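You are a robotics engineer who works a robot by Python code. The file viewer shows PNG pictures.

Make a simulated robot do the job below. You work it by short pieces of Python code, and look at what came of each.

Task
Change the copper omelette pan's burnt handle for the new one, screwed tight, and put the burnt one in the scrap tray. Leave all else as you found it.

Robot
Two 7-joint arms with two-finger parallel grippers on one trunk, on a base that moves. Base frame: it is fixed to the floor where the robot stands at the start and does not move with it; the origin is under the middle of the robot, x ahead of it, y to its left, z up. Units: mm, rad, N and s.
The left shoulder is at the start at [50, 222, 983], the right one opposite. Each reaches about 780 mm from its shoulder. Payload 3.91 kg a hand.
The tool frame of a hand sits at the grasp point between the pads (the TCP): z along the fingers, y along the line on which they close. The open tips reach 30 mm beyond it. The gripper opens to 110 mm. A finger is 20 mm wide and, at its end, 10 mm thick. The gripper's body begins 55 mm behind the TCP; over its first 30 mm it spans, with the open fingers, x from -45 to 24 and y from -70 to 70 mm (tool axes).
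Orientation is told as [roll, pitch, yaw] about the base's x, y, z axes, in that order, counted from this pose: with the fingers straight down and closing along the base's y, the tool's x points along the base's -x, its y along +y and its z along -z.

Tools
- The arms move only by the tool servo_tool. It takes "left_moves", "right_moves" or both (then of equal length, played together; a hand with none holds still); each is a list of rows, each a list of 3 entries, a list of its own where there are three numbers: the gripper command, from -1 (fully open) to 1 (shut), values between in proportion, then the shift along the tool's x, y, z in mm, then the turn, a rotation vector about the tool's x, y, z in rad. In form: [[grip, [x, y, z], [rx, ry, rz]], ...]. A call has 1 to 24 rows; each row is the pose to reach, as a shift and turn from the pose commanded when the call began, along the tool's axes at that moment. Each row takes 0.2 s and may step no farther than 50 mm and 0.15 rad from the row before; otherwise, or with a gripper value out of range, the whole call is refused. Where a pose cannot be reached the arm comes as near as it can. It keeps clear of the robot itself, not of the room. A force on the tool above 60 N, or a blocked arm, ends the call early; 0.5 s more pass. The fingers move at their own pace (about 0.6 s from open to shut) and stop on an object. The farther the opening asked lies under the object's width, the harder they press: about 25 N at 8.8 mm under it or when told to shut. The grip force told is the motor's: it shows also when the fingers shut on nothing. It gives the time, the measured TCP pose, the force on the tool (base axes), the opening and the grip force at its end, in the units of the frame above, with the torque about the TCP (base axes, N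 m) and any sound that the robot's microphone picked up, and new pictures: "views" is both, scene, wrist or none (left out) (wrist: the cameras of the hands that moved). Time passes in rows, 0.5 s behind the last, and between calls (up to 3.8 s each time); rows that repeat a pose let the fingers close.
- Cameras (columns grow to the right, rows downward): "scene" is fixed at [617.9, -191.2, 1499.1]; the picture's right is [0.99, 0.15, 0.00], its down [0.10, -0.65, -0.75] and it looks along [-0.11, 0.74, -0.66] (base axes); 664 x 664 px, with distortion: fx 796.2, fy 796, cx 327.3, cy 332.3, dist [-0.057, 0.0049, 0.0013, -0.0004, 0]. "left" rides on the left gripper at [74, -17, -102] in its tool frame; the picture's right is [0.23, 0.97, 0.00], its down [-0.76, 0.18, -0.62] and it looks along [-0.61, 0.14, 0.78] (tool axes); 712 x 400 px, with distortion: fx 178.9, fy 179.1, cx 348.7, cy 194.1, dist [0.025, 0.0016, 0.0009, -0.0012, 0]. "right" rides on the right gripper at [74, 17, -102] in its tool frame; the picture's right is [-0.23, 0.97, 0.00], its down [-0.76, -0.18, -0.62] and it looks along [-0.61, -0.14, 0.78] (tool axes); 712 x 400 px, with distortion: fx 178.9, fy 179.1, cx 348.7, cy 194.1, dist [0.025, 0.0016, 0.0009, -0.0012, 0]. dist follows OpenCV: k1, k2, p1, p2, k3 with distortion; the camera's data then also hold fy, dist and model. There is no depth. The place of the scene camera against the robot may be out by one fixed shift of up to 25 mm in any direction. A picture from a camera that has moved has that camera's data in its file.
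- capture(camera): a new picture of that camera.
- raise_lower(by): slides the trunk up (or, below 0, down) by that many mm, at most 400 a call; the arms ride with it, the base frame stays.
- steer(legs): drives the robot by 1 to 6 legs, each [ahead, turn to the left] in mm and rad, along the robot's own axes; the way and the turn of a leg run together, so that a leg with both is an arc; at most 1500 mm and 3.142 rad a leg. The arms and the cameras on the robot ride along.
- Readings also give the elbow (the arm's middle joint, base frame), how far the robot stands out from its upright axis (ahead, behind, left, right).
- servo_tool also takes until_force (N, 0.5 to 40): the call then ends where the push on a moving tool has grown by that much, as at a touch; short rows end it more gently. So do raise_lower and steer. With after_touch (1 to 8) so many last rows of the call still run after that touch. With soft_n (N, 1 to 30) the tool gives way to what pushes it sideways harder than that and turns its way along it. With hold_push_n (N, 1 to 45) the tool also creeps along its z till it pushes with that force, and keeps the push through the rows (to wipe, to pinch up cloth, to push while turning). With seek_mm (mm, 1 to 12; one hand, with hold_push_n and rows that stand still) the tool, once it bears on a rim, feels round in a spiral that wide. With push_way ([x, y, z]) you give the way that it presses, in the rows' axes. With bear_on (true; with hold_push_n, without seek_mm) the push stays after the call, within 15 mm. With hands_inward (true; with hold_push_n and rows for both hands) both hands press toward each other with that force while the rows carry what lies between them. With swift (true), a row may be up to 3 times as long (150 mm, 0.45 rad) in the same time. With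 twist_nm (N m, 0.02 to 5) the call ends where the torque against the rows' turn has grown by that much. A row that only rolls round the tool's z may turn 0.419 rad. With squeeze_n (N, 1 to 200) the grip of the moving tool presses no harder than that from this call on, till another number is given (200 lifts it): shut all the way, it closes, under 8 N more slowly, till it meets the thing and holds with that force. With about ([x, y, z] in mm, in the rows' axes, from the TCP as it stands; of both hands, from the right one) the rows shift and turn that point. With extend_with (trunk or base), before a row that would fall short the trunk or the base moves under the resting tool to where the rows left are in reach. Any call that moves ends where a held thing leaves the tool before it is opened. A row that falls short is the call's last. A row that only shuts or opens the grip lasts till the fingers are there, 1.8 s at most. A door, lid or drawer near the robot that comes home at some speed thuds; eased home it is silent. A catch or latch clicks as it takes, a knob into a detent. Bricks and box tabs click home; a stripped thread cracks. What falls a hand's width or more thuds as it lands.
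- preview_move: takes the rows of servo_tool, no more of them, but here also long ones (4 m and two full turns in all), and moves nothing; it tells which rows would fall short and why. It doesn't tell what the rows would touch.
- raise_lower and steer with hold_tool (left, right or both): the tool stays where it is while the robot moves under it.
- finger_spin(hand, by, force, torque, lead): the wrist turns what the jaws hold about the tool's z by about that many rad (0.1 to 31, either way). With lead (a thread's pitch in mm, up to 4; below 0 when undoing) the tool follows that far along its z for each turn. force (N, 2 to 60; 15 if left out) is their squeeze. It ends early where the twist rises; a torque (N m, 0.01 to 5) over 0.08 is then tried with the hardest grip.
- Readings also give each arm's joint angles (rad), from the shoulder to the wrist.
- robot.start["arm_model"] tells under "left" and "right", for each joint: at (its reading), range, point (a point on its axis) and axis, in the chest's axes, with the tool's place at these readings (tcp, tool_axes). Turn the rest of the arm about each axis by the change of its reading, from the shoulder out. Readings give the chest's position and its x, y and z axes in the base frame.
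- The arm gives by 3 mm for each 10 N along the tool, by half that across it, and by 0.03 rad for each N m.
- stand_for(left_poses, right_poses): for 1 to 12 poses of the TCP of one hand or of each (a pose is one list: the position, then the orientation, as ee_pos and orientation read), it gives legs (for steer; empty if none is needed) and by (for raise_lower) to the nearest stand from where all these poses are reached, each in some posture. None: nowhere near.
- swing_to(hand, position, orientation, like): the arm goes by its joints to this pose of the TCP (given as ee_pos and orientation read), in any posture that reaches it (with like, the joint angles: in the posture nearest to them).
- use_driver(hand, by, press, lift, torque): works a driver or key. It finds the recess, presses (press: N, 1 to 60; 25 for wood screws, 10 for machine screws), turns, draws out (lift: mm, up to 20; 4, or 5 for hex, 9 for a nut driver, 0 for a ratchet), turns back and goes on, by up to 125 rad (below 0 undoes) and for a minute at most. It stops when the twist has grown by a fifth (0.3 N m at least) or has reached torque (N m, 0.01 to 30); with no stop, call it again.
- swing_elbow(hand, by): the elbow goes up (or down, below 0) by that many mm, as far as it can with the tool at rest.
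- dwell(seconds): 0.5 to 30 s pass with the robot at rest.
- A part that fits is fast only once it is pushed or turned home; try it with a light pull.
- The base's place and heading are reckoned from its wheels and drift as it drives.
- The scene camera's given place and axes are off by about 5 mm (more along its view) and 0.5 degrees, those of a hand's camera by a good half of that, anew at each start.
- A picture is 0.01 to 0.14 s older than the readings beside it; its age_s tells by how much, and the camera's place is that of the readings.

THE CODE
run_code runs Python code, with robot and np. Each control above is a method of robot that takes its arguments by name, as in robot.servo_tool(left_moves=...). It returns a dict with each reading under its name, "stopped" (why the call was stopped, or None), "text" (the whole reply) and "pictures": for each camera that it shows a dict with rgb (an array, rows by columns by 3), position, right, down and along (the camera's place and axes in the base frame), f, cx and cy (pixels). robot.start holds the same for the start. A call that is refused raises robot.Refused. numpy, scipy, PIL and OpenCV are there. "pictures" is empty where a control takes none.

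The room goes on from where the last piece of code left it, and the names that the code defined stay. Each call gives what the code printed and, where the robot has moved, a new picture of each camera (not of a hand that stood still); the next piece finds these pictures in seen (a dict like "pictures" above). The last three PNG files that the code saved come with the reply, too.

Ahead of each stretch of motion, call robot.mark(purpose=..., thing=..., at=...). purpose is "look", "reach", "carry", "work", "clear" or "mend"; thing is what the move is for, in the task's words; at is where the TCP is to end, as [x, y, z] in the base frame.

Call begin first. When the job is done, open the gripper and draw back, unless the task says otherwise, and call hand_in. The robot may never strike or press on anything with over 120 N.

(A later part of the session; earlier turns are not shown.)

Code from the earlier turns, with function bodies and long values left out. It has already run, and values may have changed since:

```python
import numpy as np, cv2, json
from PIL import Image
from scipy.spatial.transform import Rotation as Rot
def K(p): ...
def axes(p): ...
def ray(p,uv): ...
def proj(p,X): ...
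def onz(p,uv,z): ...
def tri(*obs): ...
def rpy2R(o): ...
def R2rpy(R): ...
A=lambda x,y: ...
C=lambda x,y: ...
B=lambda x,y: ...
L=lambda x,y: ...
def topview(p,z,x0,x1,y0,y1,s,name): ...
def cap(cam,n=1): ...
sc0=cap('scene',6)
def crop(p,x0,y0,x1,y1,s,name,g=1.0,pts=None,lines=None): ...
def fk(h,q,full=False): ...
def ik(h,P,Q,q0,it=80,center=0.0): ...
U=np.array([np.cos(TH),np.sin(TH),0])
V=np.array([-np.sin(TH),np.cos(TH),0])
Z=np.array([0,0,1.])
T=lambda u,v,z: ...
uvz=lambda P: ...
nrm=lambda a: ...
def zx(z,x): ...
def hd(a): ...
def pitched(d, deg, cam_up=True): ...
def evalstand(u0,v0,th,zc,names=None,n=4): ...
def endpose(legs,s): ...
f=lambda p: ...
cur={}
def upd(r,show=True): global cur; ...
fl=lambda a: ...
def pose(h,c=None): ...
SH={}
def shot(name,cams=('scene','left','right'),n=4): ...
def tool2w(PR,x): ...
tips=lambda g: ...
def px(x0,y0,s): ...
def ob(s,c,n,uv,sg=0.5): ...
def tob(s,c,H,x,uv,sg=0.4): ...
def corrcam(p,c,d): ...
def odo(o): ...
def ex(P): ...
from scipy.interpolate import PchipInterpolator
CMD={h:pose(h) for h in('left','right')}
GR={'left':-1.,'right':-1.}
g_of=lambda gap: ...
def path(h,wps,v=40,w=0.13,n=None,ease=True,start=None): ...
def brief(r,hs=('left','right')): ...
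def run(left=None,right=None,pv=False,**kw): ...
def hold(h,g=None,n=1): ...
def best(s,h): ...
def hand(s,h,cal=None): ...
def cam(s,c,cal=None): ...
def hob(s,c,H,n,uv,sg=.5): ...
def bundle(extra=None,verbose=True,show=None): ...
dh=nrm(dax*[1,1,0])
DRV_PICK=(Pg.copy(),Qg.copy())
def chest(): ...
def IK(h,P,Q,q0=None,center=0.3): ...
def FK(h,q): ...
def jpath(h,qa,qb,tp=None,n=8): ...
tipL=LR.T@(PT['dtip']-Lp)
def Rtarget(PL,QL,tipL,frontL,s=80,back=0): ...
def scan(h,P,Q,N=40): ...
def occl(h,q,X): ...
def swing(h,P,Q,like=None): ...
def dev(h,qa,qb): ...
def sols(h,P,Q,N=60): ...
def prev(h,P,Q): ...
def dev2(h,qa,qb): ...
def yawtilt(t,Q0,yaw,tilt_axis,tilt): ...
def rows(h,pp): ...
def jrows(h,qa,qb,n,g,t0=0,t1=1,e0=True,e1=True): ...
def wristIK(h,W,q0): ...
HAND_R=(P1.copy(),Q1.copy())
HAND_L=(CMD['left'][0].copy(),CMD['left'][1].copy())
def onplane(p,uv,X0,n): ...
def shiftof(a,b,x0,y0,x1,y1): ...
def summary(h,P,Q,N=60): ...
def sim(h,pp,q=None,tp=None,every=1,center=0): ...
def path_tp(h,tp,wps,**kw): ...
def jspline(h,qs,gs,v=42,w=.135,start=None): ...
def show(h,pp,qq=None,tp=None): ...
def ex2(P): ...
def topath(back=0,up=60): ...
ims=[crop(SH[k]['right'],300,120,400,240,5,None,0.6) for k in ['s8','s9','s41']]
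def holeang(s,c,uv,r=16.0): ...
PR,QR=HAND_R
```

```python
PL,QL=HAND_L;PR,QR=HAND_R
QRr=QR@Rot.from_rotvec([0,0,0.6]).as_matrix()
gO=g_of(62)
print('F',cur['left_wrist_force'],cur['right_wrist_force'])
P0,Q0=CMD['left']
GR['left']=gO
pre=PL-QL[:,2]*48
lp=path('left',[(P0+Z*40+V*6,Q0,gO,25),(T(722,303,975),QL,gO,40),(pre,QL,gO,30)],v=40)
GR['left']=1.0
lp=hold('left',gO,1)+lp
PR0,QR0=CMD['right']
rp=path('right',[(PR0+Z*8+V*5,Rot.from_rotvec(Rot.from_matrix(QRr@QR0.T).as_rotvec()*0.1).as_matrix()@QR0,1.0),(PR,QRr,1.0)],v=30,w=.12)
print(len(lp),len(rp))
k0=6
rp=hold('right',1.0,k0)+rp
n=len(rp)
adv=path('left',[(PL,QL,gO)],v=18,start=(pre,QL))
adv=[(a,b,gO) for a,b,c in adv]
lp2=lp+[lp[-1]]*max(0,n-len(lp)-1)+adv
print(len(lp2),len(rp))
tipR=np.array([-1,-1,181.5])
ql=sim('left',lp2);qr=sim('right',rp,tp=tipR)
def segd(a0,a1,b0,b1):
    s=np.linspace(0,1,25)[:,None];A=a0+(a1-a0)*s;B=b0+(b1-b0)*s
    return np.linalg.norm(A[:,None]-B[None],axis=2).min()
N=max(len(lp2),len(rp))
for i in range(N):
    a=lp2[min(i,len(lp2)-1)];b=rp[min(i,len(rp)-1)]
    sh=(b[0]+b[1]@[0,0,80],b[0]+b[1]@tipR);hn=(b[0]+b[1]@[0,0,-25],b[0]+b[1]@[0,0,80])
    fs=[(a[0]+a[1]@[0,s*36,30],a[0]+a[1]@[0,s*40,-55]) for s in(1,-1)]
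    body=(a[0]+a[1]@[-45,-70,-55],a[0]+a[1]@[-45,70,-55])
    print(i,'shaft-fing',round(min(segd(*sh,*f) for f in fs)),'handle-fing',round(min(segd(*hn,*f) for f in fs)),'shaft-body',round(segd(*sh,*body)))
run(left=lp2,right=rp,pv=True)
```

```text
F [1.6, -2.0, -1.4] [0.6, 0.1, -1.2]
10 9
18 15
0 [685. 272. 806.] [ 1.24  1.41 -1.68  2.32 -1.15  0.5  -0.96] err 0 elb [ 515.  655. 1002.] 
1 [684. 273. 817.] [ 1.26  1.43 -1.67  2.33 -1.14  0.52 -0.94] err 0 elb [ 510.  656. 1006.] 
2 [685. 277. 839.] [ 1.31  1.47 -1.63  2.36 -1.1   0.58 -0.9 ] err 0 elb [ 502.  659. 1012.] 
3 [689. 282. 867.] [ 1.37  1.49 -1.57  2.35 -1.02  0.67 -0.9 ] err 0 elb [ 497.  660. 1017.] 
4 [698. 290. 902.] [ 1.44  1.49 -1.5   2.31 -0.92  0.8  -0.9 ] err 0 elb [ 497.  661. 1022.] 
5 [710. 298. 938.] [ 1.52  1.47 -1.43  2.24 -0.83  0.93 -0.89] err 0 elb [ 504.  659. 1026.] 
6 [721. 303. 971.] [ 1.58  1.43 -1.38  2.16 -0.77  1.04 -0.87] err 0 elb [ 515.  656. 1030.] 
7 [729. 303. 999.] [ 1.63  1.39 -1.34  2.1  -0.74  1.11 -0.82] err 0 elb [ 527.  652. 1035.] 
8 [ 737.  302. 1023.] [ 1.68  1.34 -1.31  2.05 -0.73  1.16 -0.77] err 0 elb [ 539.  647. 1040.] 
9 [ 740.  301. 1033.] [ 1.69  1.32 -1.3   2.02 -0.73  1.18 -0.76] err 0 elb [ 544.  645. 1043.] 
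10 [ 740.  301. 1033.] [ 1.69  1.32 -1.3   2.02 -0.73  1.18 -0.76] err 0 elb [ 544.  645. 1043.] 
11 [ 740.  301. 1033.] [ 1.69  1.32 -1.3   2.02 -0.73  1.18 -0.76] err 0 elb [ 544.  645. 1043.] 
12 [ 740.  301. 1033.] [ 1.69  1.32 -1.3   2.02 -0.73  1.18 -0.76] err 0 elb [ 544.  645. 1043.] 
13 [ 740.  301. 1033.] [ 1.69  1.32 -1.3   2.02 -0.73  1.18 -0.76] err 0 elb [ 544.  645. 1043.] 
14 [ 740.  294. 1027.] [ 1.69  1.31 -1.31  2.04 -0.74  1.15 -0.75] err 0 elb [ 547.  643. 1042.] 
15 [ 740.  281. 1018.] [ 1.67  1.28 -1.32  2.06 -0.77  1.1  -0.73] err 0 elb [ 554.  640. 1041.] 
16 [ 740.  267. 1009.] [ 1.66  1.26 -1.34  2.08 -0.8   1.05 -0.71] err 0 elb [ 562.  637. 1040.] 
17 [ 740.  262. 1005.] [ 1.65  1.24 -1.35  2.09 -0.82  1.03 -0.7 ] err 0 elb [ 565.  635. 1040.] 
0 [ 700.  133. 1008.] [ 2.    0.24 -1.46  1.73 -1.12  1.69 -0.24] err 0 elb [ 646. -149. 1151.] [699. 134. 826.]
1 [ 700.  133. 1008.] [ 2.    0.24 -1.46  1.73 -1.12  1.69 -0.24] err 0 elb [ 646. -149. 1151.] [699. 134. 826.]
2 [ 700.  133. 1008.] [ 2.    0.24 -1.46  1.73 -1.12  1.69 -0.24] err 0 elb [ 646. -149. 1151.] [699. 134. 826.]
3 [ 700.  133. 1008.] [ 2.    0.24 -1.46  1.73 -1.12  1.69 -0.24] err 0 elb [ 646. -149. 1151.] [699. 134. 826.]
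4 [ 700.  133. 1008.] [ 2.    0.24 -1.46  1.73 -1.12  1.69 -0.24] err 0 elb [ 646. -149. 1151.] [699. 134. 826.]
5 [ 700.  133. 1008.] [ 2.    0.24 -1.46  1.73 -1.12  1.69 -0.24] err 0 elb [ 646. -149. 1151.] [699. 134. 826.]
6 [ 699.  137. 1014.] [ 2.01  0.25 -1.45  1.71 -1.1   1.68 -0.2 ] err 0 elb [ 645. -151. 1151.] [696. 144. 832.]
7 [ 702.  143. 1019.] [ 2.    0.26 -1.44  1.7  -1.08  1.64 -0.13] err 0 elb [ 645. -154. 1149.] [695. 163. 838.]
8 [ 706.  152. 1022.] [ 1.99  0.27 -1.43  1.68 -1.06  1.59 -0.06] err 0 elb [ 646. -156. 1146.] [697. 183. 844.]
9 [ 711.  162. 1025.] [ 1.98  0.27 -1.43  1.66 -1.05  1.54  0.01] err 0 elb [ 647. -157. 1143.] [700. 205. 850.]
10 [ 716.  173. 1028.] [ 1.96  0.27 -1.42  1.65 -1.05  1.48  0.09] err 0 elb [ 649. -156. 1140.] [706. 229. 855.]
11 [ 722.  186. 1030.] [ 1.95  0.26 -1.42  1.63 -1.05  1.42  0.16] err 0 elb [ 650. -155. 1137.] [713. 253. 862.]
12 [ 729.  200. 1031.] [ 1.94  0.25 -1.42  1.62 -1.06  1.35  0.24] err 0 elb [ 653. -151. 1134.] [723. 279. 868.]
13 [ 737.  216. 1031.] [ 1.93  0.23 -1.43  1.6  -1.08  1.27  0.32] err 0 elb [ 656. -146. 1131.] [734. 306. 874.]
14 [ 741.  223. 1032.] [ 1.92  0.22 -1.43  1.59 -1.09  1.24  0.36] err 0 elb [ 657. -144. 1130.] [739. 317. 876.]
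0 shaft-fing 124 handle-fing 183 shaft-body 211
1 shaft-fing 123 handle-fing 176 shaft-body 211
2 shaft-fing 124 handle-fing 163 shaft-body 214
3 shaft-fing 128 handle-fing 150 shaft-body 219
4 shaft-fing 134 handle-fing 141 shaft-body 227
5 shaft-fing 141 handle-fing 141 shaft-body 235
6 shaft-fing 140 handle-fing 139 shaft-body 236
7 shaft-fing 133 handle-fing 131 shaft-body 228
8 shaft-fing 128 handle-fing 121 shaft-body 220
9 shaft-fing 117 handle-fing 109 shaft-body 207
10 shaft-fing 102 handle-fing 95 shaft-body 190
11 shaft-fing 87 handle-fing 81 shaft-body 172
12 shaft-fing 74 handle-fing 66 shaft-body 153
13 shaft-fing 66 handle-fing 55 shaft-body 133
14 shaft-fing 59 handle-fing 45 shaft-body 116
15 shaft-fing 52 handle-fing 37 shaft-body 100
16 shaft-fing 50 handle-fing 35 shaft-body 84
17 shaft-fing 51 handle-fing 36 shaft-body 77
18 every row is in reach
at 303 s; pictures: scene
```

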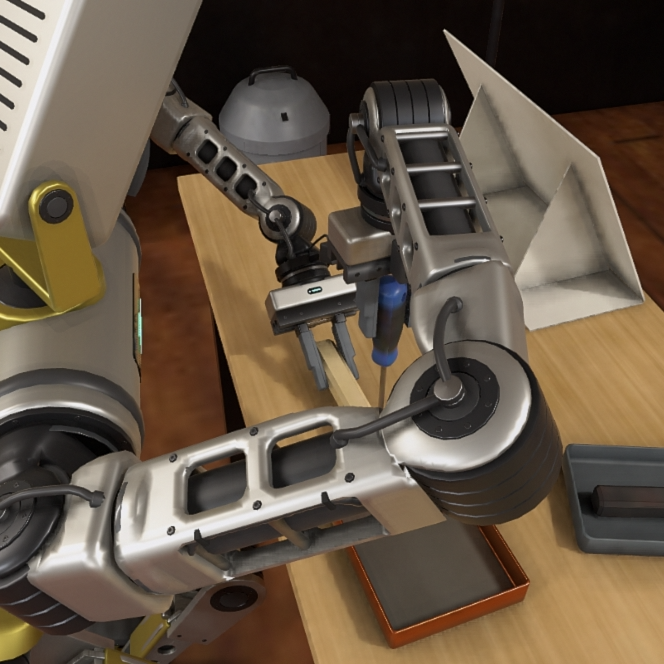

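```python
rp=path('right',[(PR0+Z*9+V*4,Rot.from_rotvec(Rot.from_matrix(QRr@QR0.T).as_rotvec()*0.1).as_matrix()@QR0,1.0),(PR,QRr,1.0)],v=30,w=.12)
rp=hold('right',1.0,2)+rp
lp2=lp+adv
N=max(len(lp2),len(rp))
for i in range(N):
    a=lp2[min(i,len(lp2)-1)];b=rp[min(i,len(rp)-1)]
    sh=(b[0]+b[1]@[0,0,80],b[0]+b[1]@tipR);hn=(b[0]+b[1]@[0,0,-25],b[0]+b[1]@[0,0,80])
    fs=[(a[0]+a[1]@[0,s*36,30],a[0]+a[1]@[0,s*40,-55]) for s in(1,-1)]
    body=(a[0]+a[1]@[-45,-70,-55],a[0]+a[1]@[-45,70,-55])
    rc=b[0]+b[1]@[74,17,-102];lc=a[0]+a[1]@[74,-17,-102]
    print(i,'shaft-fing',round(min(segd(*sh,*f) for f in fs)),'handle-fing',round(min(segd(*hn,*f) for f in fs)),'shaft-body',round(segd(*sh,*body)),'cams',round(np.linalg.norm(rc-lc)),'rcam-lfing',round(min(segd(rc,rc,*f) for f in fs)))
PD,QD_=DRV_PICK
for sgn in (1,-1):
    print('dir',sgn)
    a0=np.arctan2(-V[1],-V[0]);a1=np.arctan2(dh[1],dh[0]);da=(a1-a0)%(2*np.pi)
    if sgn<0: da-=2*np.pi
    pp=[]
    for s in np.linspace(0,1,13)[1:]:
        d=np.array([np.cos(a0+da*s),np.sin(a0+da*s),0])
        Q=pitched(d,35+55*min(1,s*2))
        P=PL+(PD+Z*80-PL)*s
        pp.append((P,Q,1))
    sim('left',pp,q=ql,tp=tipL)
```

```text
0 shaft-fing 124 handle-fing 183 shaft-body 211 cams 214 rcam-lfing 295
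1 shaft-fing 123 handle-fing 176 shaft-body 211 cams 205 rcam-lfing 286
2 shaft-fing 115 handle-fing 163 shaft-body 205 cams 198 rcam-lfing 276
3 shaft-fing 102 handle-fing 144 shaft-body 193 cams 188 rcam-lfing 262
4 shaft-fing 94 handle-fing 122 shaft-body 186 cams 175 rcam-lfing 243
5 shaft-fing 89 handle-fing 103 shaft-body 181 cams 163 rcam-lfing 222
6 shaft-fing 83 handle-fing 87 shaft-body 174 cams 154 rcam-lfing 199
7 shaft-fing 74 handle-fing 74 shaft-body 163 cams 146 rcam-lfing 178
8 shaft-fing 69 handle-fing 66 shaft-body 151 cams 140 rcam-lfing 156
9 shaft-fing 66 handle-fing 56 shaft-body 134 cams 135 rcam-lfing 145
10 shaft-fing 59 handle-fing 45 shaft-body 116 cams 127 rcam-lfing 144
11 shaft-fing 52 handle-fing 37 shaft-body 100 cams 115 rcam-lfing 143
12 shaft-fing 50 handle-fing 35 shaft-body 84 cams 104 rcam-lfing 143
13 shaft-fing 51 handle-fing 36 shaft-body 77 cams 100 rcam-lfing 143
dir 1
0 [735. 281. 994.] [ 1.77  1.31 -1.4   2.23 -1.08  1.05 -0.29] err 0 elb [ 546.  644. 1048.] [716. 355. 877.]
1 [730. 299. 983.] [ 1.86  1.31 -1.43  2.32 -1.28  1.19  0.1 ] err 0 elb [ 544.  643. 1056.] [684. 381. 880.]
2 [725. 318. 972.] [ 1.92  1.26 -1.46  2.35 -1.37  1.37  0.44] err 0 elb [ 555.  637. 1066.] [649. 396. 885.]
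3 [720. 336. 961.] [ 1.95  1.2  -1.5   2.33 -1.38  1.54  0.71] err 0 elb [ 568.  629. 1074.] [615. 399. 892.]
4 [715. 355. 950.] [ 1.95  1.17 -1.54  2.28 -1.34  1.66  0.94] err 0 elb [ 577.  624. 1077.] [589. 392. 902.]
5 [710. 373. 938.] [ 1.94  1.17 -1.59  2.2  -1.26  1.74  1.13] err 0 elb [ 577.  624. 1074.] [573. 377. 912.]
6 [705. 392. 927.] [ 1.93  1.25 -1.62  2.23 -1.29  1.73  1.33] err 0 elb [ 559.  636. 1065.] [571. 360. 901.]
7 [700. 411. 916.] [ 1.93  1.32 -1.64  2.26 -1.33  1.73  1.53] err 0 elb [ 539.  645. 1057.] [579. 346. 890.]
8 [695. 429. 905.] [ 1.92  1.4  -1.66  2.27 -1.36  1.72  1.73] err 0 elb [ 519.  654. 1048.] [594. 336. 879.]
9 [690. 448. 894.] [ 1.91  1.48 -1.68  2.28 -1.4   1.72  1.92] err 0 elb [ 499.  660. 1039.] [616. 332. 868.]
10 [685. 466. 883.] [ 1.89  1.55 -1.7   2.29 -1.44  1.71  2.1 ] err 0 elb [ 479.  664. 1031.] [643. 335. 857.]
11 [680. 485. 872.] [ 1.87  1.62 -1.72  2.29 -1.48  1.7   2.28] err 0 elb [ 459.  667. 1024.] [673. 348. 846.]
dir -1
0 [735. 281. 994.] [ 1.67  1.15 -1.35  1.96 -0.79  1.34 -0.9 ] err 0 elb [ 589.  621. 1045.] [755. 354. 877.]
1 [730. 299. 983.] [ 1.7   1.07 -1.36  1.88 -0.83  1.57 -1.08] err 0 elb [ 608.  607. 1050.] [778. 380. 880.]
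2 [725. 318. 972.] [ 1.72  1.02 -1.37  1.88 -0.91  1.74 -1.27] err 0 elb [ 619.  597. 1055.] [803. 394. 885.]
3 [720. 336. 961.] [ 1.73  1.01 -1.37  1.94 -1.03  1.84 -1.48] err 0 elb [ 620.  596. 1057.] [827. 395. 892.]
4 [715. 355. 950.] [ 1.72  1.06 -1.35  2.06 -1.17  1.87 -1.72] err 0 elb [ 610.  604. 1055.] [842. 386. 902.]
5 [710. 373. 938.] [ 1.7   1.16 -1.32  2.2  -1.3   1.83 -1.99] err 0 elb [ 586.  622. 1049.] [847. 370. 912.]
6 [705. 392. 927.] [ 1.67  1.24 -1.32  2.23 -1.33  1.82 -2.31] err 0 elb [ 566.  634. 1042.] [836. 353. 901.]
7 [700. 411. 916.] [ 1.63  1.32 -1.32  2.26 -1.36  1.8  -2.64] err 0 elb [ 545.  644. 1037.] [816. 338. 890.]
8 [695. 429. 905.] [ 1.6   1.4  -1.32  2.27 -1.39  1.78 -2.98] err 0 elb [ 523.  653. 1033.] [788. 328. 879.]
9 [690. 448. 894.] [ 1.39  1.47 -1.14  2.28 -1.42  1.77 -2.98] err 0 elb [ 502.  659. 1025.] [753. 326. 868.]
10 [685. 466. 883.] [ 1.32  1.55 -1.13  2.29 -1.45  1.72 -2.98] err 0 elb [ 480.  664. 1028.] [714. 332. 857.]
11 [680. 485. 872.] [ 1.36  1.62 -1.22  2.29 -1.47  1.67 -2.98] err 0 elb [ 458.  667. 1032.] [673. 348. 846.]
at 303 s; pictures: none, as the robot has not moved
```

```python
robot.mark(purpose='reach',thing='screwdriver (handed from the right hand to the left)',at=[float(x) for x in PL])
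r=run(left=lp2,right=rp,views='both')
shot('s42')
Image.fromarray(np.vstack([SH['s42']['left']['rgb'],SH['s7']['left']['rgb']])).save('a.png')
Image.fromarray(np.hstack([crop(SH[k]['left'],280,0,480,240,3,None,0.7) for k in('s42','s7')])).save('b.png')
```

```text
t 306.0 stopped None
left uvz [ 739.334  264.537 1002.9  ] err [-1.661  2.03  -2.1  ] [ 0.001 -0.003 -0.007] F(uvz) [-0.094 -1.167  0.1  ] Tq [ 0.019 -0.031 -0.01 ] gap 62.3 0.1 
   q [1.574, 1.246, -1.276, 2.093, -0.841, 1.047, -0.703] elbow [ 566.  636. 1034.]
right uvz [ 741.498  224.07  1032.2  ] err [0.159 0.735 0.669] [ 0.001 -0.004 -0.001] F(uvz) [ 0.034  0.314 -1.1  ] Tq [-0.054  0.003 -0.02 ] gap 32.7 24.5 
   q [1.908, 0.222, -1.426, 1.59, -1.105, 1.244, 0.361] elbow [ 658. -143. 1130.]
  >> left joints allow a turn about the tool's z of: [2.443, -3.84]
  >> right joints allow a turn about the tool's z of: [3.665, -3.316]
at 306 s; pictures: scene, right, left, a.png, b.png
```

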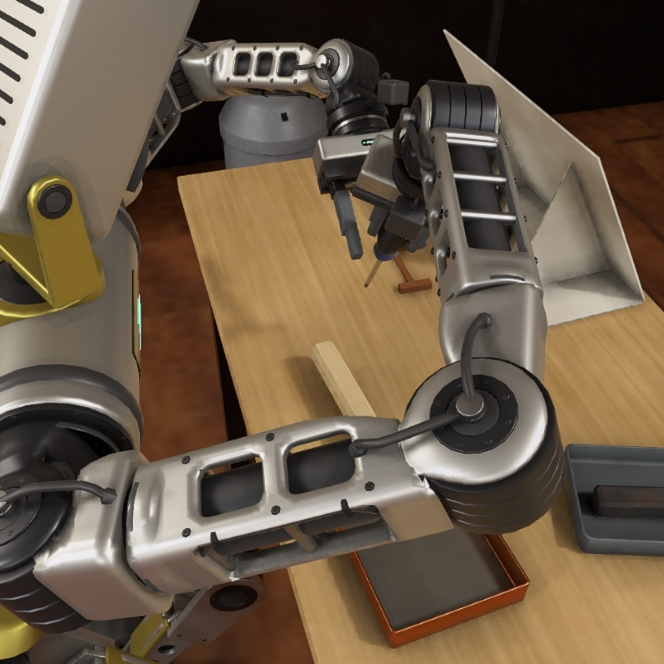

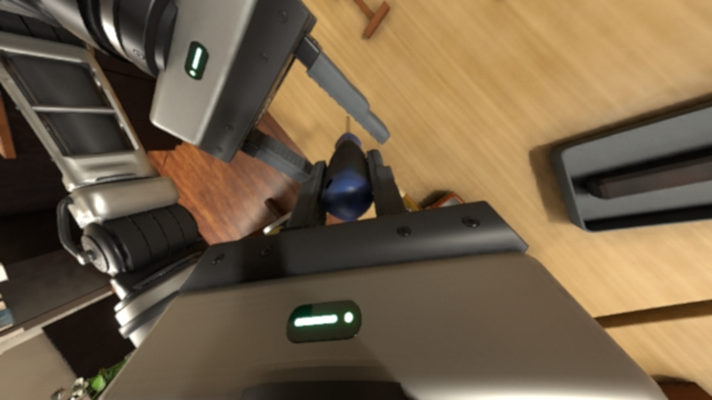

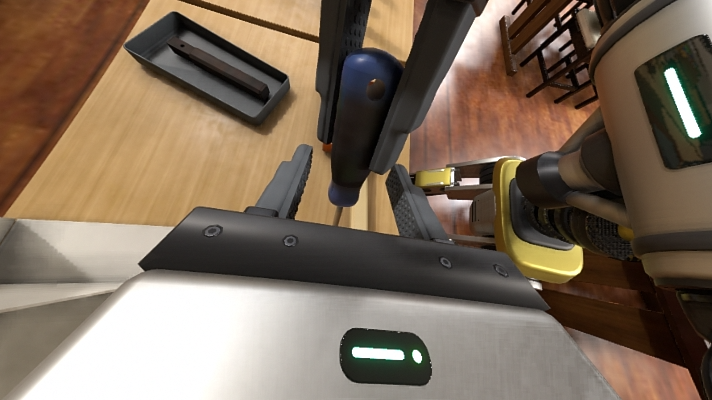

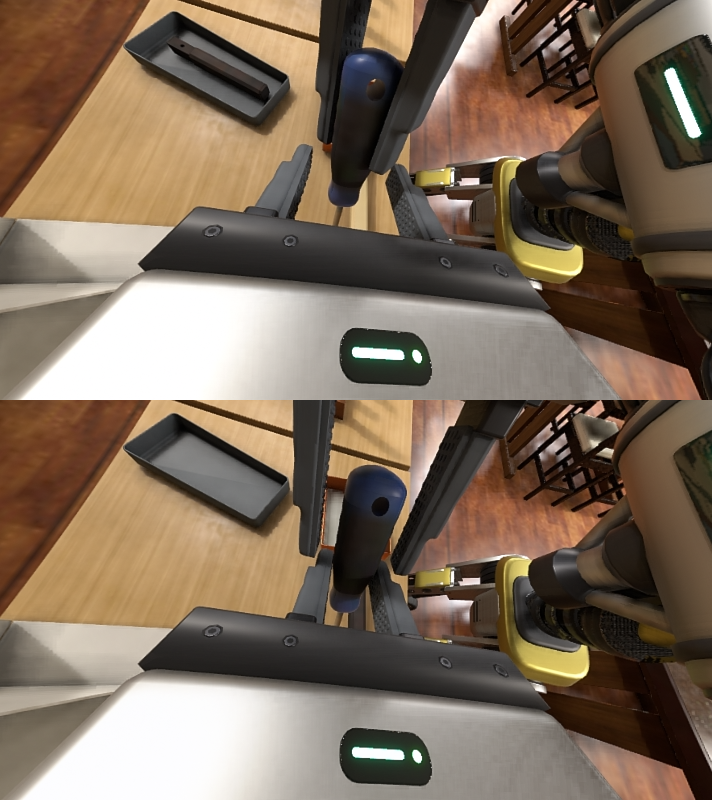

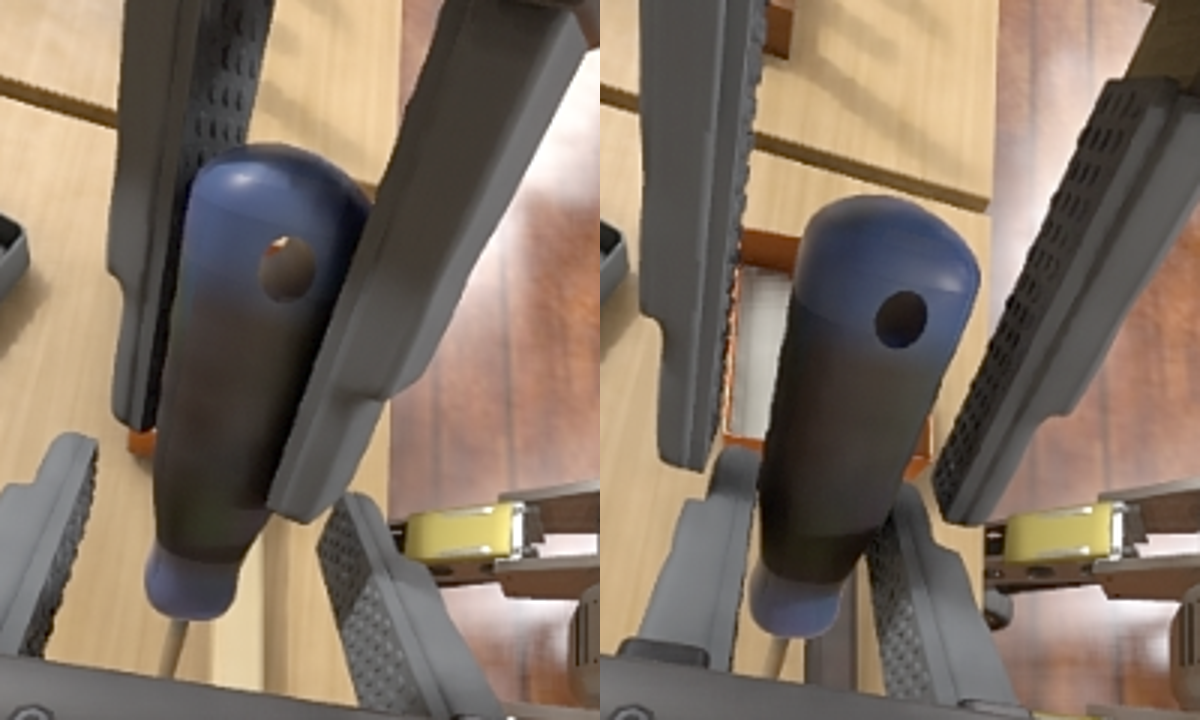

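```python
def inL(s,uv,z):
    p=cam(s,'left');o,d=ray(p,uv);P,R=hand(s,'left');o=R.T@(o-P);d=R.T@d
    return np.round(o+d*(z-o[2])/d[2],1)
for s,h,f in (('s42',(280+287/3-.5,270/3-.5),(280+190/3-.5,620/3-.5)),('s7',(280+(901-600)/3-.5,320/3-.5),(280+(794-600)/3-.5,637/3-.5))):
    print(s,'hole',inL(s,h,1.0),'front',inL(s,f,14))
for s in ('s8','s42'):
    P,R=SH[s]['L'];p,r_=SH[s]['R']
    print(s,'R tcp in L',np.round(R.T@(p-P),1),'tip',np.round(R.T@(p+r_@tipR-P),1),'fingertips',[np.round(R.T@(p+r_@[a,b,30]-P),1) for a in(-10,10) for b in(-20,20)])
```

```text
s42 hole [57.2 -2.1  1. ] front [-30.3  -0.1  14. ]
s7 hole [50.9  2.4  1. ] front [-36.5   2.4  14. ]
s8 R tcp in L [43.3 -0.5 16.1] tip [-137.8    0.4   27.6] fingertips [array([13.9, 19.5, 27.7]), array([ 13.9, -20.5,  27.9]), array([12.8, 19.4,  7.8]), array([ 12.8, -20.6,   8. ])]
s42 R tcp in L [47.2 -2.5 16.3] tip [-133.9   -0.5   28.6] fingertips [array([17.1, 19.7, 15.3]), array([ 18.5, -13.3,  37.8]), array([16. ,  8.5, -1.2]), array([ 17.4, -24.6,  21.3])]
at 306 s; pictures: none, as the robot has not moved
```

```python
P,Q=pose('left')
Pn=P+Q@np.array([3.0,-2.5,0.0])
# command from the commanded pose, which reads about equal to the measured one
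CMD['left']=(P,Q)
lpp=[(Pn,Q,g_of(44)),(Pn,Q,1.0),(Pn,Q,1.0)]
r=run(left=lpp,squeeze_n=200,views='wrist')
shot('s43')
for s in ('s8','s43'):
    P,R=SH[s]['L'];p,r_=SH[s]['R']
    print(s,'R tcp in L',np.round(R.T@(p-P),1),'tip',np.round(R.T@(p+r_@tipR-P),1))
print(cur['right_wrist_force'],cur['right_finger_gap'])
Image.fromarray(np.hstack([crop(SH[k]['left'],280,0,480,240,3,None,0.7) for k in('s43','s8')])).save('b.png')
```

```text
t 306.9 stopped None
left uvz [ 742.805  262.51  1003.7  ] err [ 1.021  0.148 -1.665] [0.    0.002 0.003] F(uvz) [-0.886 -0.254 -0.4  ] Tq [-0.044 -0.024 -0.02 ] gap 29.7 24.9 
   q [1.578, 1.232, -1.274, 2.08, -0.841, 1.052, -0.7] elbow [ 567.  631. 1037.]
  >> left joints allow a turn about the tool's z of: [2.443, -3.84]
s8 R tcp in L [43.3 -0.5 16.1] tip [-137.8    0.4   27.6]
s43 R tcp in L [45.5  0.9 14.2] tip [-135.6    2.5   26.1]
[0.9, 0.7, 0.7] 32.7
at 307 s; pictures: scene, left, b.png
```

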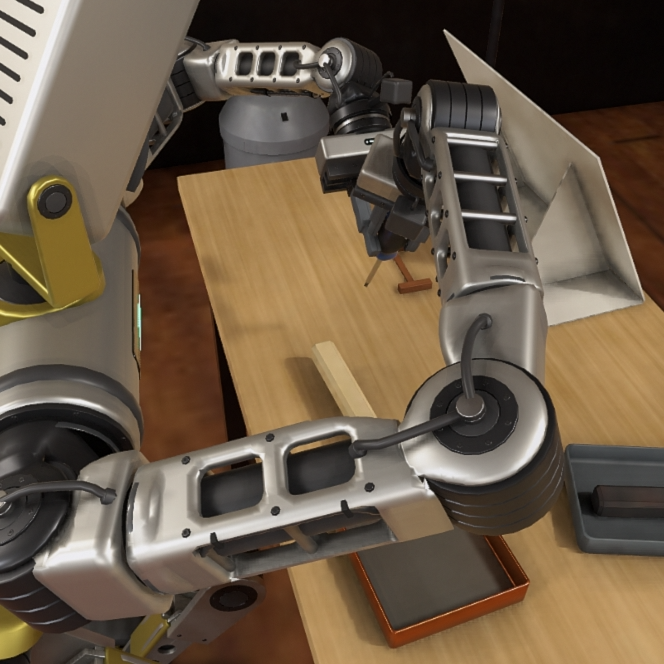

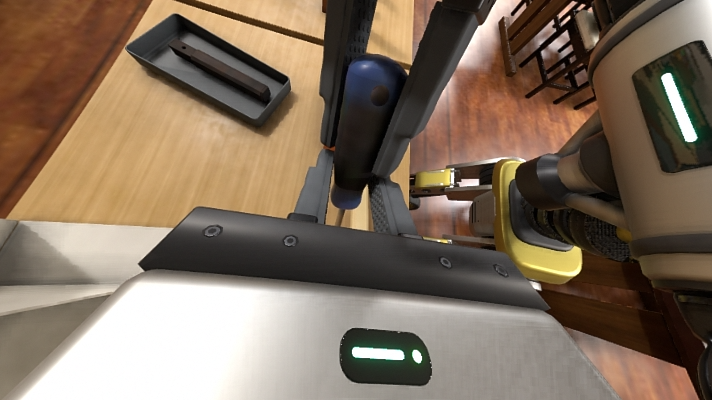

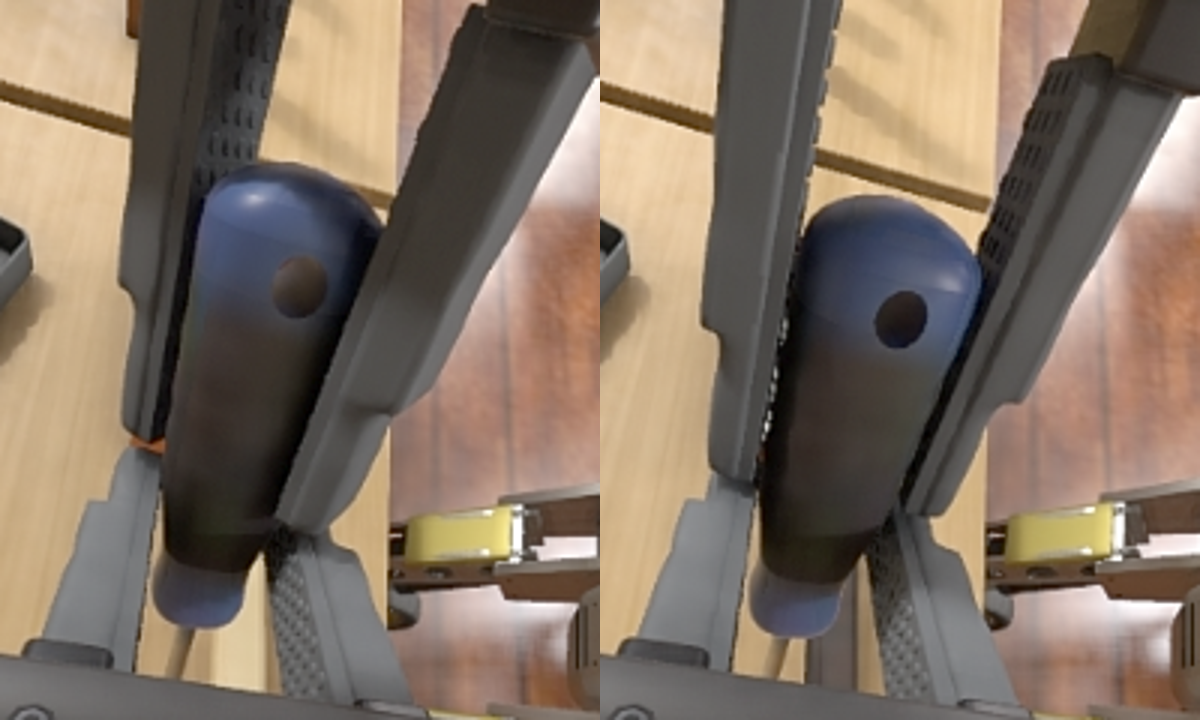

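```python
PRn,QRn=CMD['right']
g58=g_of(58)
GR['right']=g58
Qrest=Rot.from_rotvec(Rot.from_matrix(QR@QRn.T).as_rotvec()*0.35).as_matrix()@QRn
rpp=path('right',[(PRn-QRn[:,2]*62,QRn,g58,26),(T(728,120,1105),Qrest,-1.0,36)],v=36)
GR['right']=1.0
rpp=hold('right',g58,1)+rpp
sim('right',rpp);run(right=rpp,pv=True)
# left carry
def carry(P0,Q0,Pend,Qend,N=24):
    rv=Rot.from_matrix(Qend@Q0.T).as_rotvec()
    if rv[2]<0: a=np.linalg.norm(rv);rv=rv/a*(a-2*np.pi)
    wt=np.ones(N);wt[0]=.5;wt[-2]=.7;wt[-1]=.25
    s=np.cumsum(wt)/wt.sum()
    tt=np.arange(1,N+1)/N
    sp=PchipInterpolator([0,.12,.5,.8,.92,1],np.array([P0,P0+V*18+Z*-2,T(735,405,950),T(692,478,872),Pend+Z*18+U*1,Pend]))
    return [(sp(t),Rot.from_rotvec(rv*x).as_matrix()@Q0,1.0) for t,x in zip(tt,s)],np.linalg.norm(rv)*np.diff(np.r_[0,s]).max()
tipL2=np.array([-135.0,0,25.0])
Pend=PD-QD_[:,0]*3+Z*18
lc,st=carry(*CMD['left'],Pend,QD_)
print('max step',st)
sim('left',lc,tp=tipL2)
hb=(T(684,312,797),T(700,140,790))
print([round(segd(P+Q@[-35,0,20],P+Q@tipL2,*hb)) for P,Q,g in lc])
```

```text
0 [ 741.  223. 1032.] [ 1.91  0.23 -1.42  1.59 -1.1   1.25  0.36] err 0 elb [ 656. -143. 1128.] 
1 [ 742.  221. 1045.] [ 1.93  0.22 -1.41  1.56 -1.08  1.28  0.35] err 0 elb [ 654. -143. 1134.] 
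2 [ 742.  209. 1067.] [ 1.96  0.24 -1.38  1.54 -1.04  1.33  0.33] err 0 elb [ 649. -148. 1142.] 
3 [ 741.  193. 1083.] [ 1.98  0.28 -1.35  1.54 -1.01  1.37  0.31] err 0 elb [ 644. -159. 1147.] 
4 [ 738.  170. 1095.] [ 1.98  0.34 -1.32  1.56 -1.    1.42  0.22] err 0 elb [ 638. -176. 1147.] 
5 [ 731.  135. 1103.] [ 1.97  0.44 -1.28  1.62 -0.98  1.47  0.12] err 0 elb [ 627. -202. 1142.] 
6 [ 728.  120. 1105.] [ 1.96  0.48 -1.27  1.64 -0.97  1.49  0.07] err 0 elb [ 622. -214. 1139.] 
7 every row is in reach
max step 0.1383780457747525
0 [ 742.  268. 1005.] [ 1.59  1.26 -1.28  2.1  -0.86  1.04 -0.63] err 0 elb [ 560.  638. 1036.] [735. 325. 880.]
1 [ 742.  274. 1004.] [ 1.61  1.3  -1.3   2.14 -0.9   1.   -0.48] err 0 elb [ 548.  643. 1038.] [720. 330. 880.]
2 [ 742.  282. 1003.] [ 1.63  1.34 -1.31  2.18 -0.96  0.97 -0.31] err 0 elb [ 537.  648. 1039.] [706. 334. 881.]
3 [ 742.  292. 1001.] [ 1.65  1.39 -1.32  2.22 -1.01  0.96 -0.15] err 0 elb [ 525.  653. 1039.] [692. 338. 882.]
4 [742. 304. 998.] [ 1.67  1.43 -1.33  2.25 -1.07  0.96 -0.  ] err 0 elb [ 512.  657. 1039.] [679. 344. 882.]
5 [742. 318. 993.] [ 1.68  1.48 -1.34  2.27 -1.12  0.97  0.14] err 0 elb [ 499.  661. 1038.] [668. 350. 882.]
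6 [742. 333. 987.] [ 1.68  1.52 -1.34  2.3  -1.17  0.98  0.28] err 0 elb [ 486.  664. 1037.] [658. 355. 881.]
7 [742. 348. 980.] [ 1.69  1.56 -1.35  2.31 -1.22  1.01  0.42] err 0 elb [ 474.  666. 1036.] [649. 360. 880.]
8 [741. 364. 973.] [ 1.68  1.6  -1.35  2.33 -1.27  1.04  0.55] err 0 elb [ 463.  668. 1034.] [641. 364. 879.]
9 [740. 379. 966.] [ 1.68  1.63 -1.35  2.34 -1.32  1.07  0.68] err 0 elb [ 454.  669. 1033.] [635. 366. 878.]
10 [738. 393. 958.] [ 1.68  1.65 -1.35  2.35 -1.36  1.11  0.81] err 0 elb [ 447.  669. 1032.] [630. 367. 877.]
11 [735. 405. 950.] [ 1.67  1.67 -1.35  2.36 -1.4   1.16  0.94] err 0 elb [ 442.  670. 1032.] [626. 366. 876.]
12 [731. 417. 942.] [ 1.66  1.68 -1.35  2.37 -1.44  1.2   1.07] err 0 elb [ 438.  670. 1032.] [623. 365. 875.]
13 [725. 429. 932.] [ 1.65  1.7  -1.35  2.38 -1.47  1.25  1.19] err 0 elb [ 432.  670. 1031.] [620. 364. 872.]
14 [719. 442. 922.] [ 1.63  1.72 -1.36  2.39 -1.5   1.29  1.31] err 0 elb [ 427.  670. 1031.] [619. 364. 869.]
15 [712. 454. 911.] [ 1.62  1.74 -1.37  2.39 -1.52  1.33  1.42] err 0 elb [ 422.  670. 1031.] [619. 365. 864.]
16 [705. 464. 900.] [ 1.59  1.75 -1.38  2.39 -1.55  1.37  1.54] err 0 elb [ 420.  670. 1032.] [621. 364. 858.]
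17 [699. 473. 887.] [ 1.57  1.75 -1.4   2.39 -1.57  1.4   1.66] err 0 elb [ 420.  670. 1032.] [625. 363. 850.]
18 [693. 477. 875.] [ 1.55  1.73 -1.42  2.39 -1.59  1.43  1.79] err 0 elb [ 424.  670. 1032.] [631. 359. 842.]
19 [688. 480. 860.] [ 1.52  1.71 -1.44  2.38 -1.61  1.46  1.92] err 0 elb [ 430.  670. 1032.] [639. 355. 830.]
20 [683. 481. 843.] [ 1.49  1.69 -1.48  2.36 -1.63  1.47  2.05] err 0 elb [ 438.  670. 1032.] [648. 351. 816.]
21 [681. 482. 829.] [ 1.46  1.65 -1.5   2.33 -1.63  1.48  2.18] err 0 elb [ 449.  669. 1030.] [660. 349. 803.]
22 [680. 482. 818.] [ 1.44  1.62 -1.52  2.3  -1.63  1.49  2.27] err 0 elb [ 457.  668. 1029.] [670. 347. 793.]
23 [680. 482. 810.] [ 1.42  1.61 -1.54  2.29 -1.64  1.48  2.3 ] err 0 elb [ 461.  668. 1028.] [673. 347. 785.]
[99, 93, 90, 89, 91, 94, 98, 102, 106, 109, 111, 112, 112, 111, 110, 107, 102, 94, 84, 71, 57, 44, 38, 39]
at 307 s; pictures: scene
```

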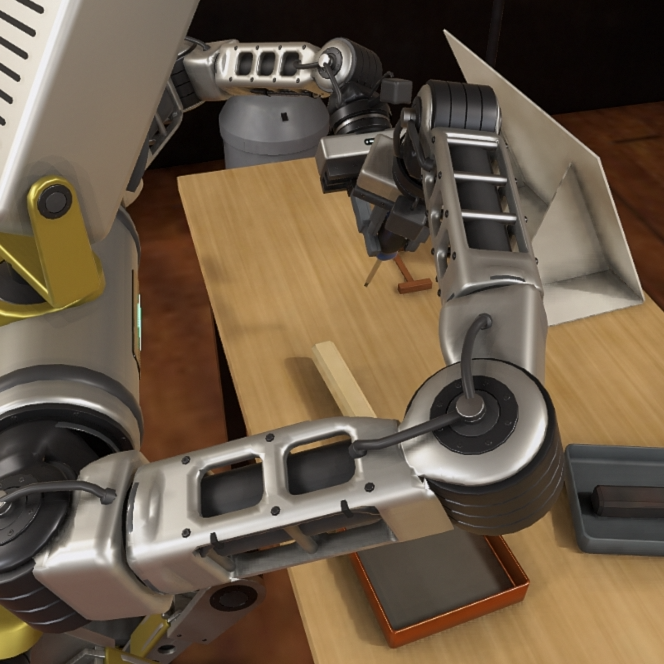

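```python
zr=QRn[:,2]
def rq(f): return Rot.from_rotvec(Rot.from_matrix(QR@QRn.T).as_rotvec()*f).as_matrix()@QRn
Pb=PRn-zr*68
Pe=T(728,120,1108)
rpp=[(PRn,QRn,g58),(PRn-zr*14,QRn,g58),(PRn-zr*40,QRn,g58),(Pb,QRn,g58),
     (Pb+(Pe-Pb)*0.42+Z*7,rq(.12),-0.6),(Pb+(Pe-Pb)*0.82+Z*3,rq(.27),-1.0),(Pe,rq(.35),-1.0)]
robot.mark(purpose='clear',thing='screwdriver (right hand lets go)',at=[float(x) for x in Pe])
r=run(right=rpp,views='both')
shot('s44')
print(cur['left_finger_gap'],cur['left_gripper_force'],cur['left_wrist_force'])
Image.fromarray(np.hstack([crop(SH[k]['left'],280,0,480,240,3,None,0.7) for k in('s44','s6')])).save('b.png')
```

```text
t 309.0 stopped None
right uvz [ 726.845  121.357 1107.3  ] err [-1.615  0.754 -0.7  ] [ 0.003 -0.004 -0.006] F(uvz) [ 0.314 -0.034 -0.2  ] Tq [-0.004 -0.009 -0.01 ] gap 109.9 0.0 
   q [1.963, 0.48, -1.251, 1.648, -0.974, 1.496, 0.091] elbow [ 622. -213. 1141.]
  >> right joints allow a turn about the tool's z of: [3.84, -3.142]
29.7 25.5 [0.1, 0.1, -0.7]
at 309 s; pictures: scene, right, b.png
```

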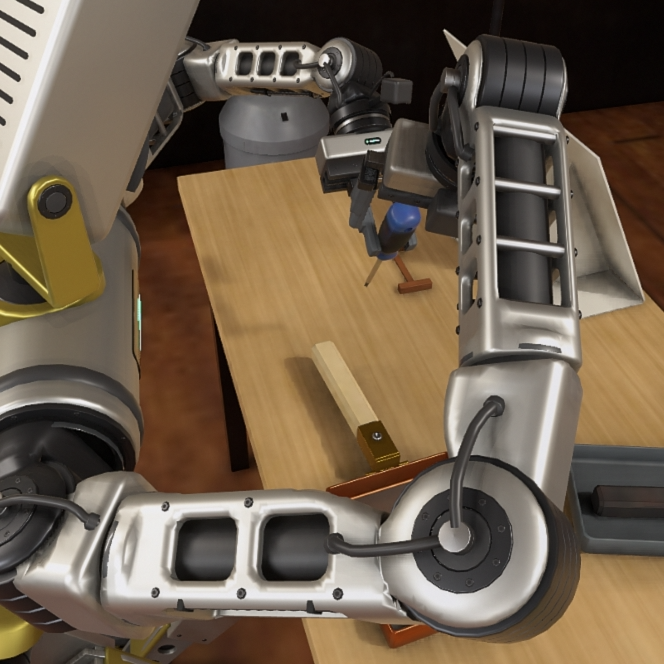

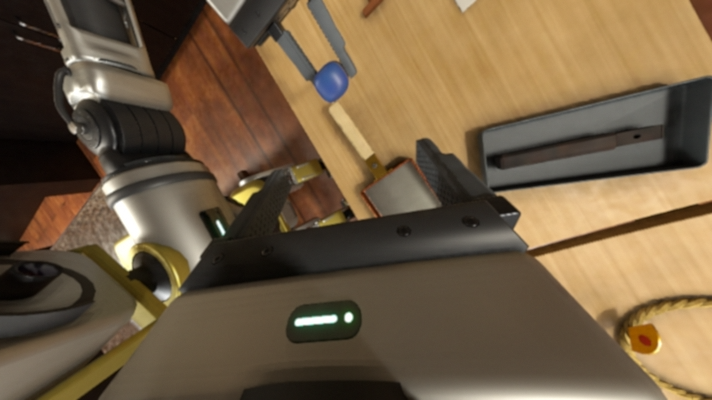

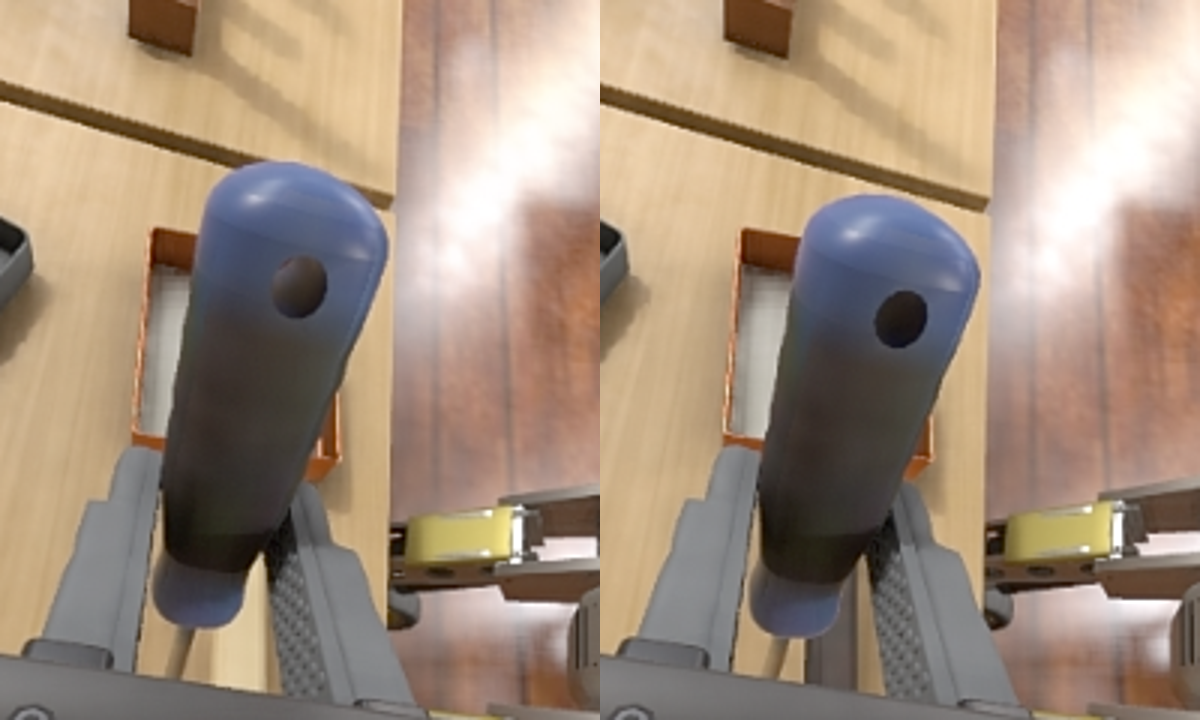

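```python
lc,st=carry(*CMD['left'],Pend,QD_)
pvr=robot.preview_move(left_moves=rows('left',lc))['text'];print(pvr)
if 'every row is in reach' in pvr:
    robot.mark(purpose='carry',thing='screwdriver back to its place',at=[float(x) for x in PD-QD_[:,0]*3])
    r=run(left=lc,views='both')
    shot('s45')
    Image.fromarray(np.vstack([SH['s45']['left']['rgb'],SH['s3']['left']['rgb']])).save('a.png')
    Image.fromarray(np.hstack([crop(p,200,150,460,400,2.5,None) for p in (SH['s45']['scene'],sc0)])).save('b.png')
```

```text
every row is in reach
t 314.3 stopped None
left uvz [678.993 480.727 808.5  ] err [ 0.014 -1.289 -1.5  ] [0.004 0.005 0.   ] F(uvz) [ 0.099 -0.265  0.1  ] Tq [-0.013 -0.005  0.01 ] gap 29.7 25.1 
   q [1.265, 1.611, -1.396, 2.295, -1.649, 1.47, 2.306] elbow [ 463.  666. 1029.]
  >> left joints allow a turn about the tool's z of: [5.236, -0.698]
at 314 s; pictures: scene, left, a.png, b.png
```

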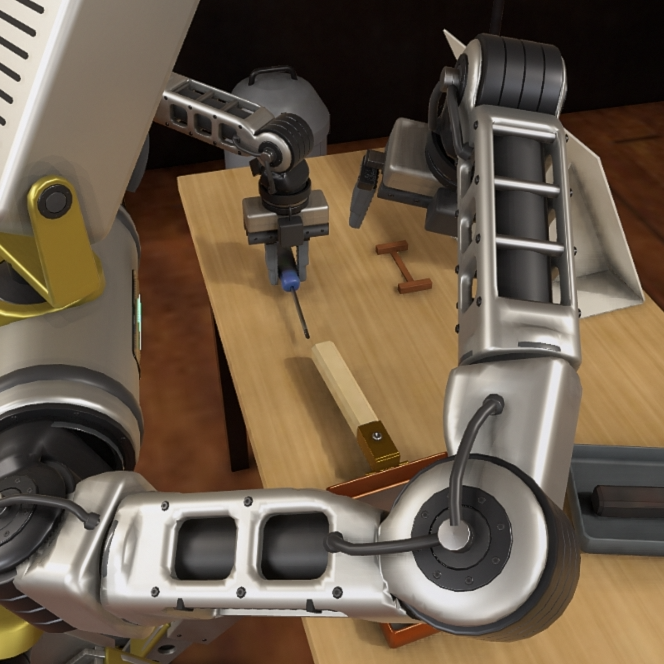

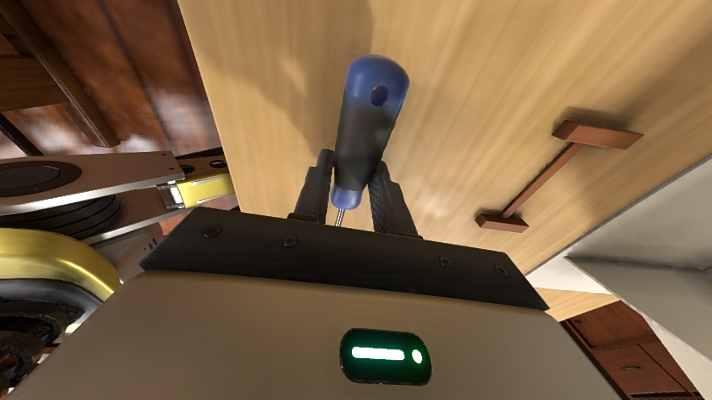

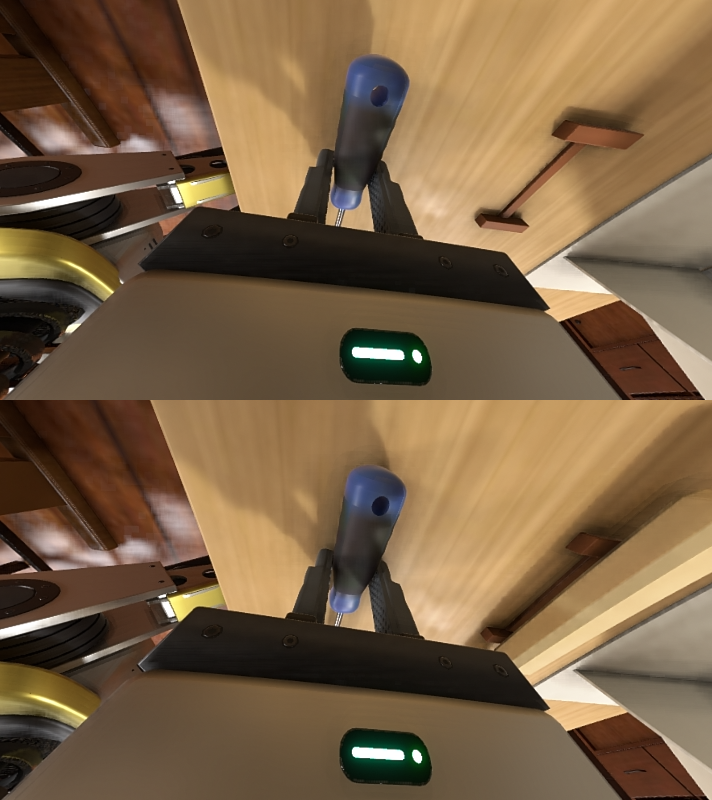

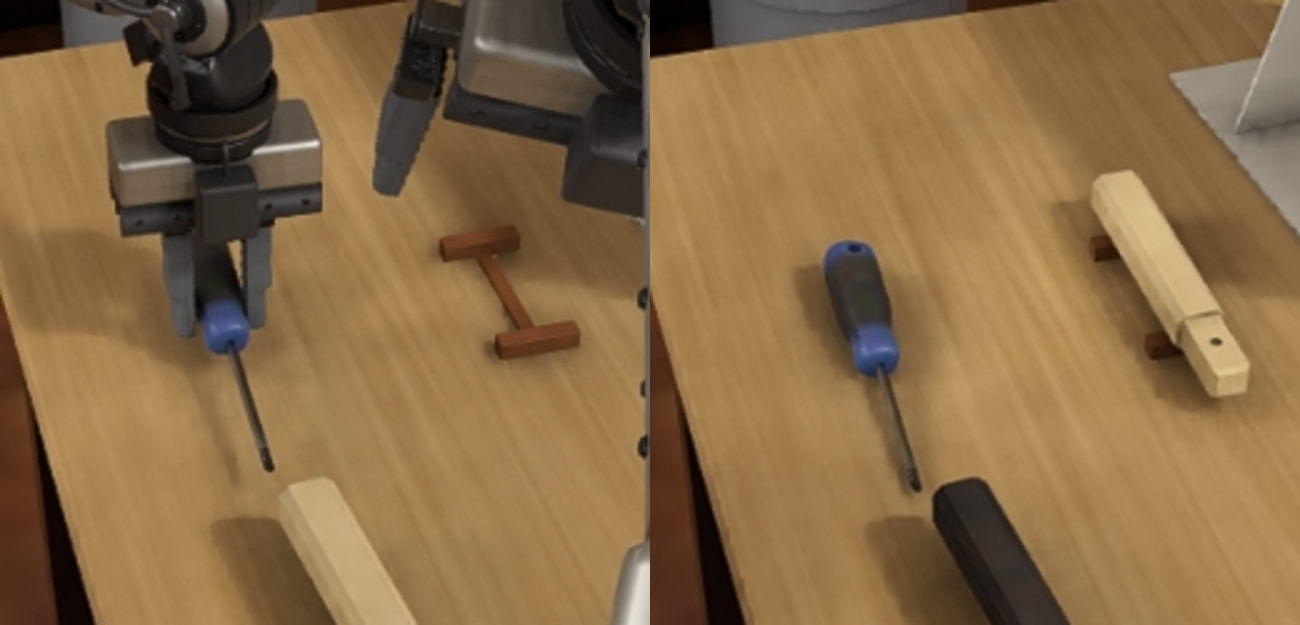

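```python
P,Q=CMD['left']
dn=[(P-Z*d+V*min(1.3,d/5),Q,1.0) for d in (5,10,14,17,19,20.5,22)]
r=run(left=dn,until_force=2.5,views='both')
shot('s46')
Image.fromarray(np.hstack([crop(p,240,220,360,380,5,None) for p in (SH['s46']['scene'],SH['s3']['scene'])])).save('b.png')
```

```text
t 315.9 stopped stopped in row 6 (left hand): the force on the tool changed by as much as was asked; the commanded pose now lies on the row's line, as far along as the tool got
left uvz [679.313 483.11  791.   ] err [-0.145 -0.171  3.   ] [ 0.002  0.002 -0.001] F(uvz) [-0.863 -0.925  0.   ] Tq [-0.001  0.022 -0.01 ] gap 29.8 24.6 
   q [1.227, 1.606, -1.424, 2.281, -1.693, 1.417, 2.3] elbow [ 463.  668. 1029.]
  >> left joints allow a turn about the tool's z of: [5.236, -0.698]
  >> stopped in row 6 (left hand): the force on the tool changed by as much as was asked; the commanded pose now lies on the row's line, as far along as the tool got
at 316 s; pictures: scene, left, b.png
```

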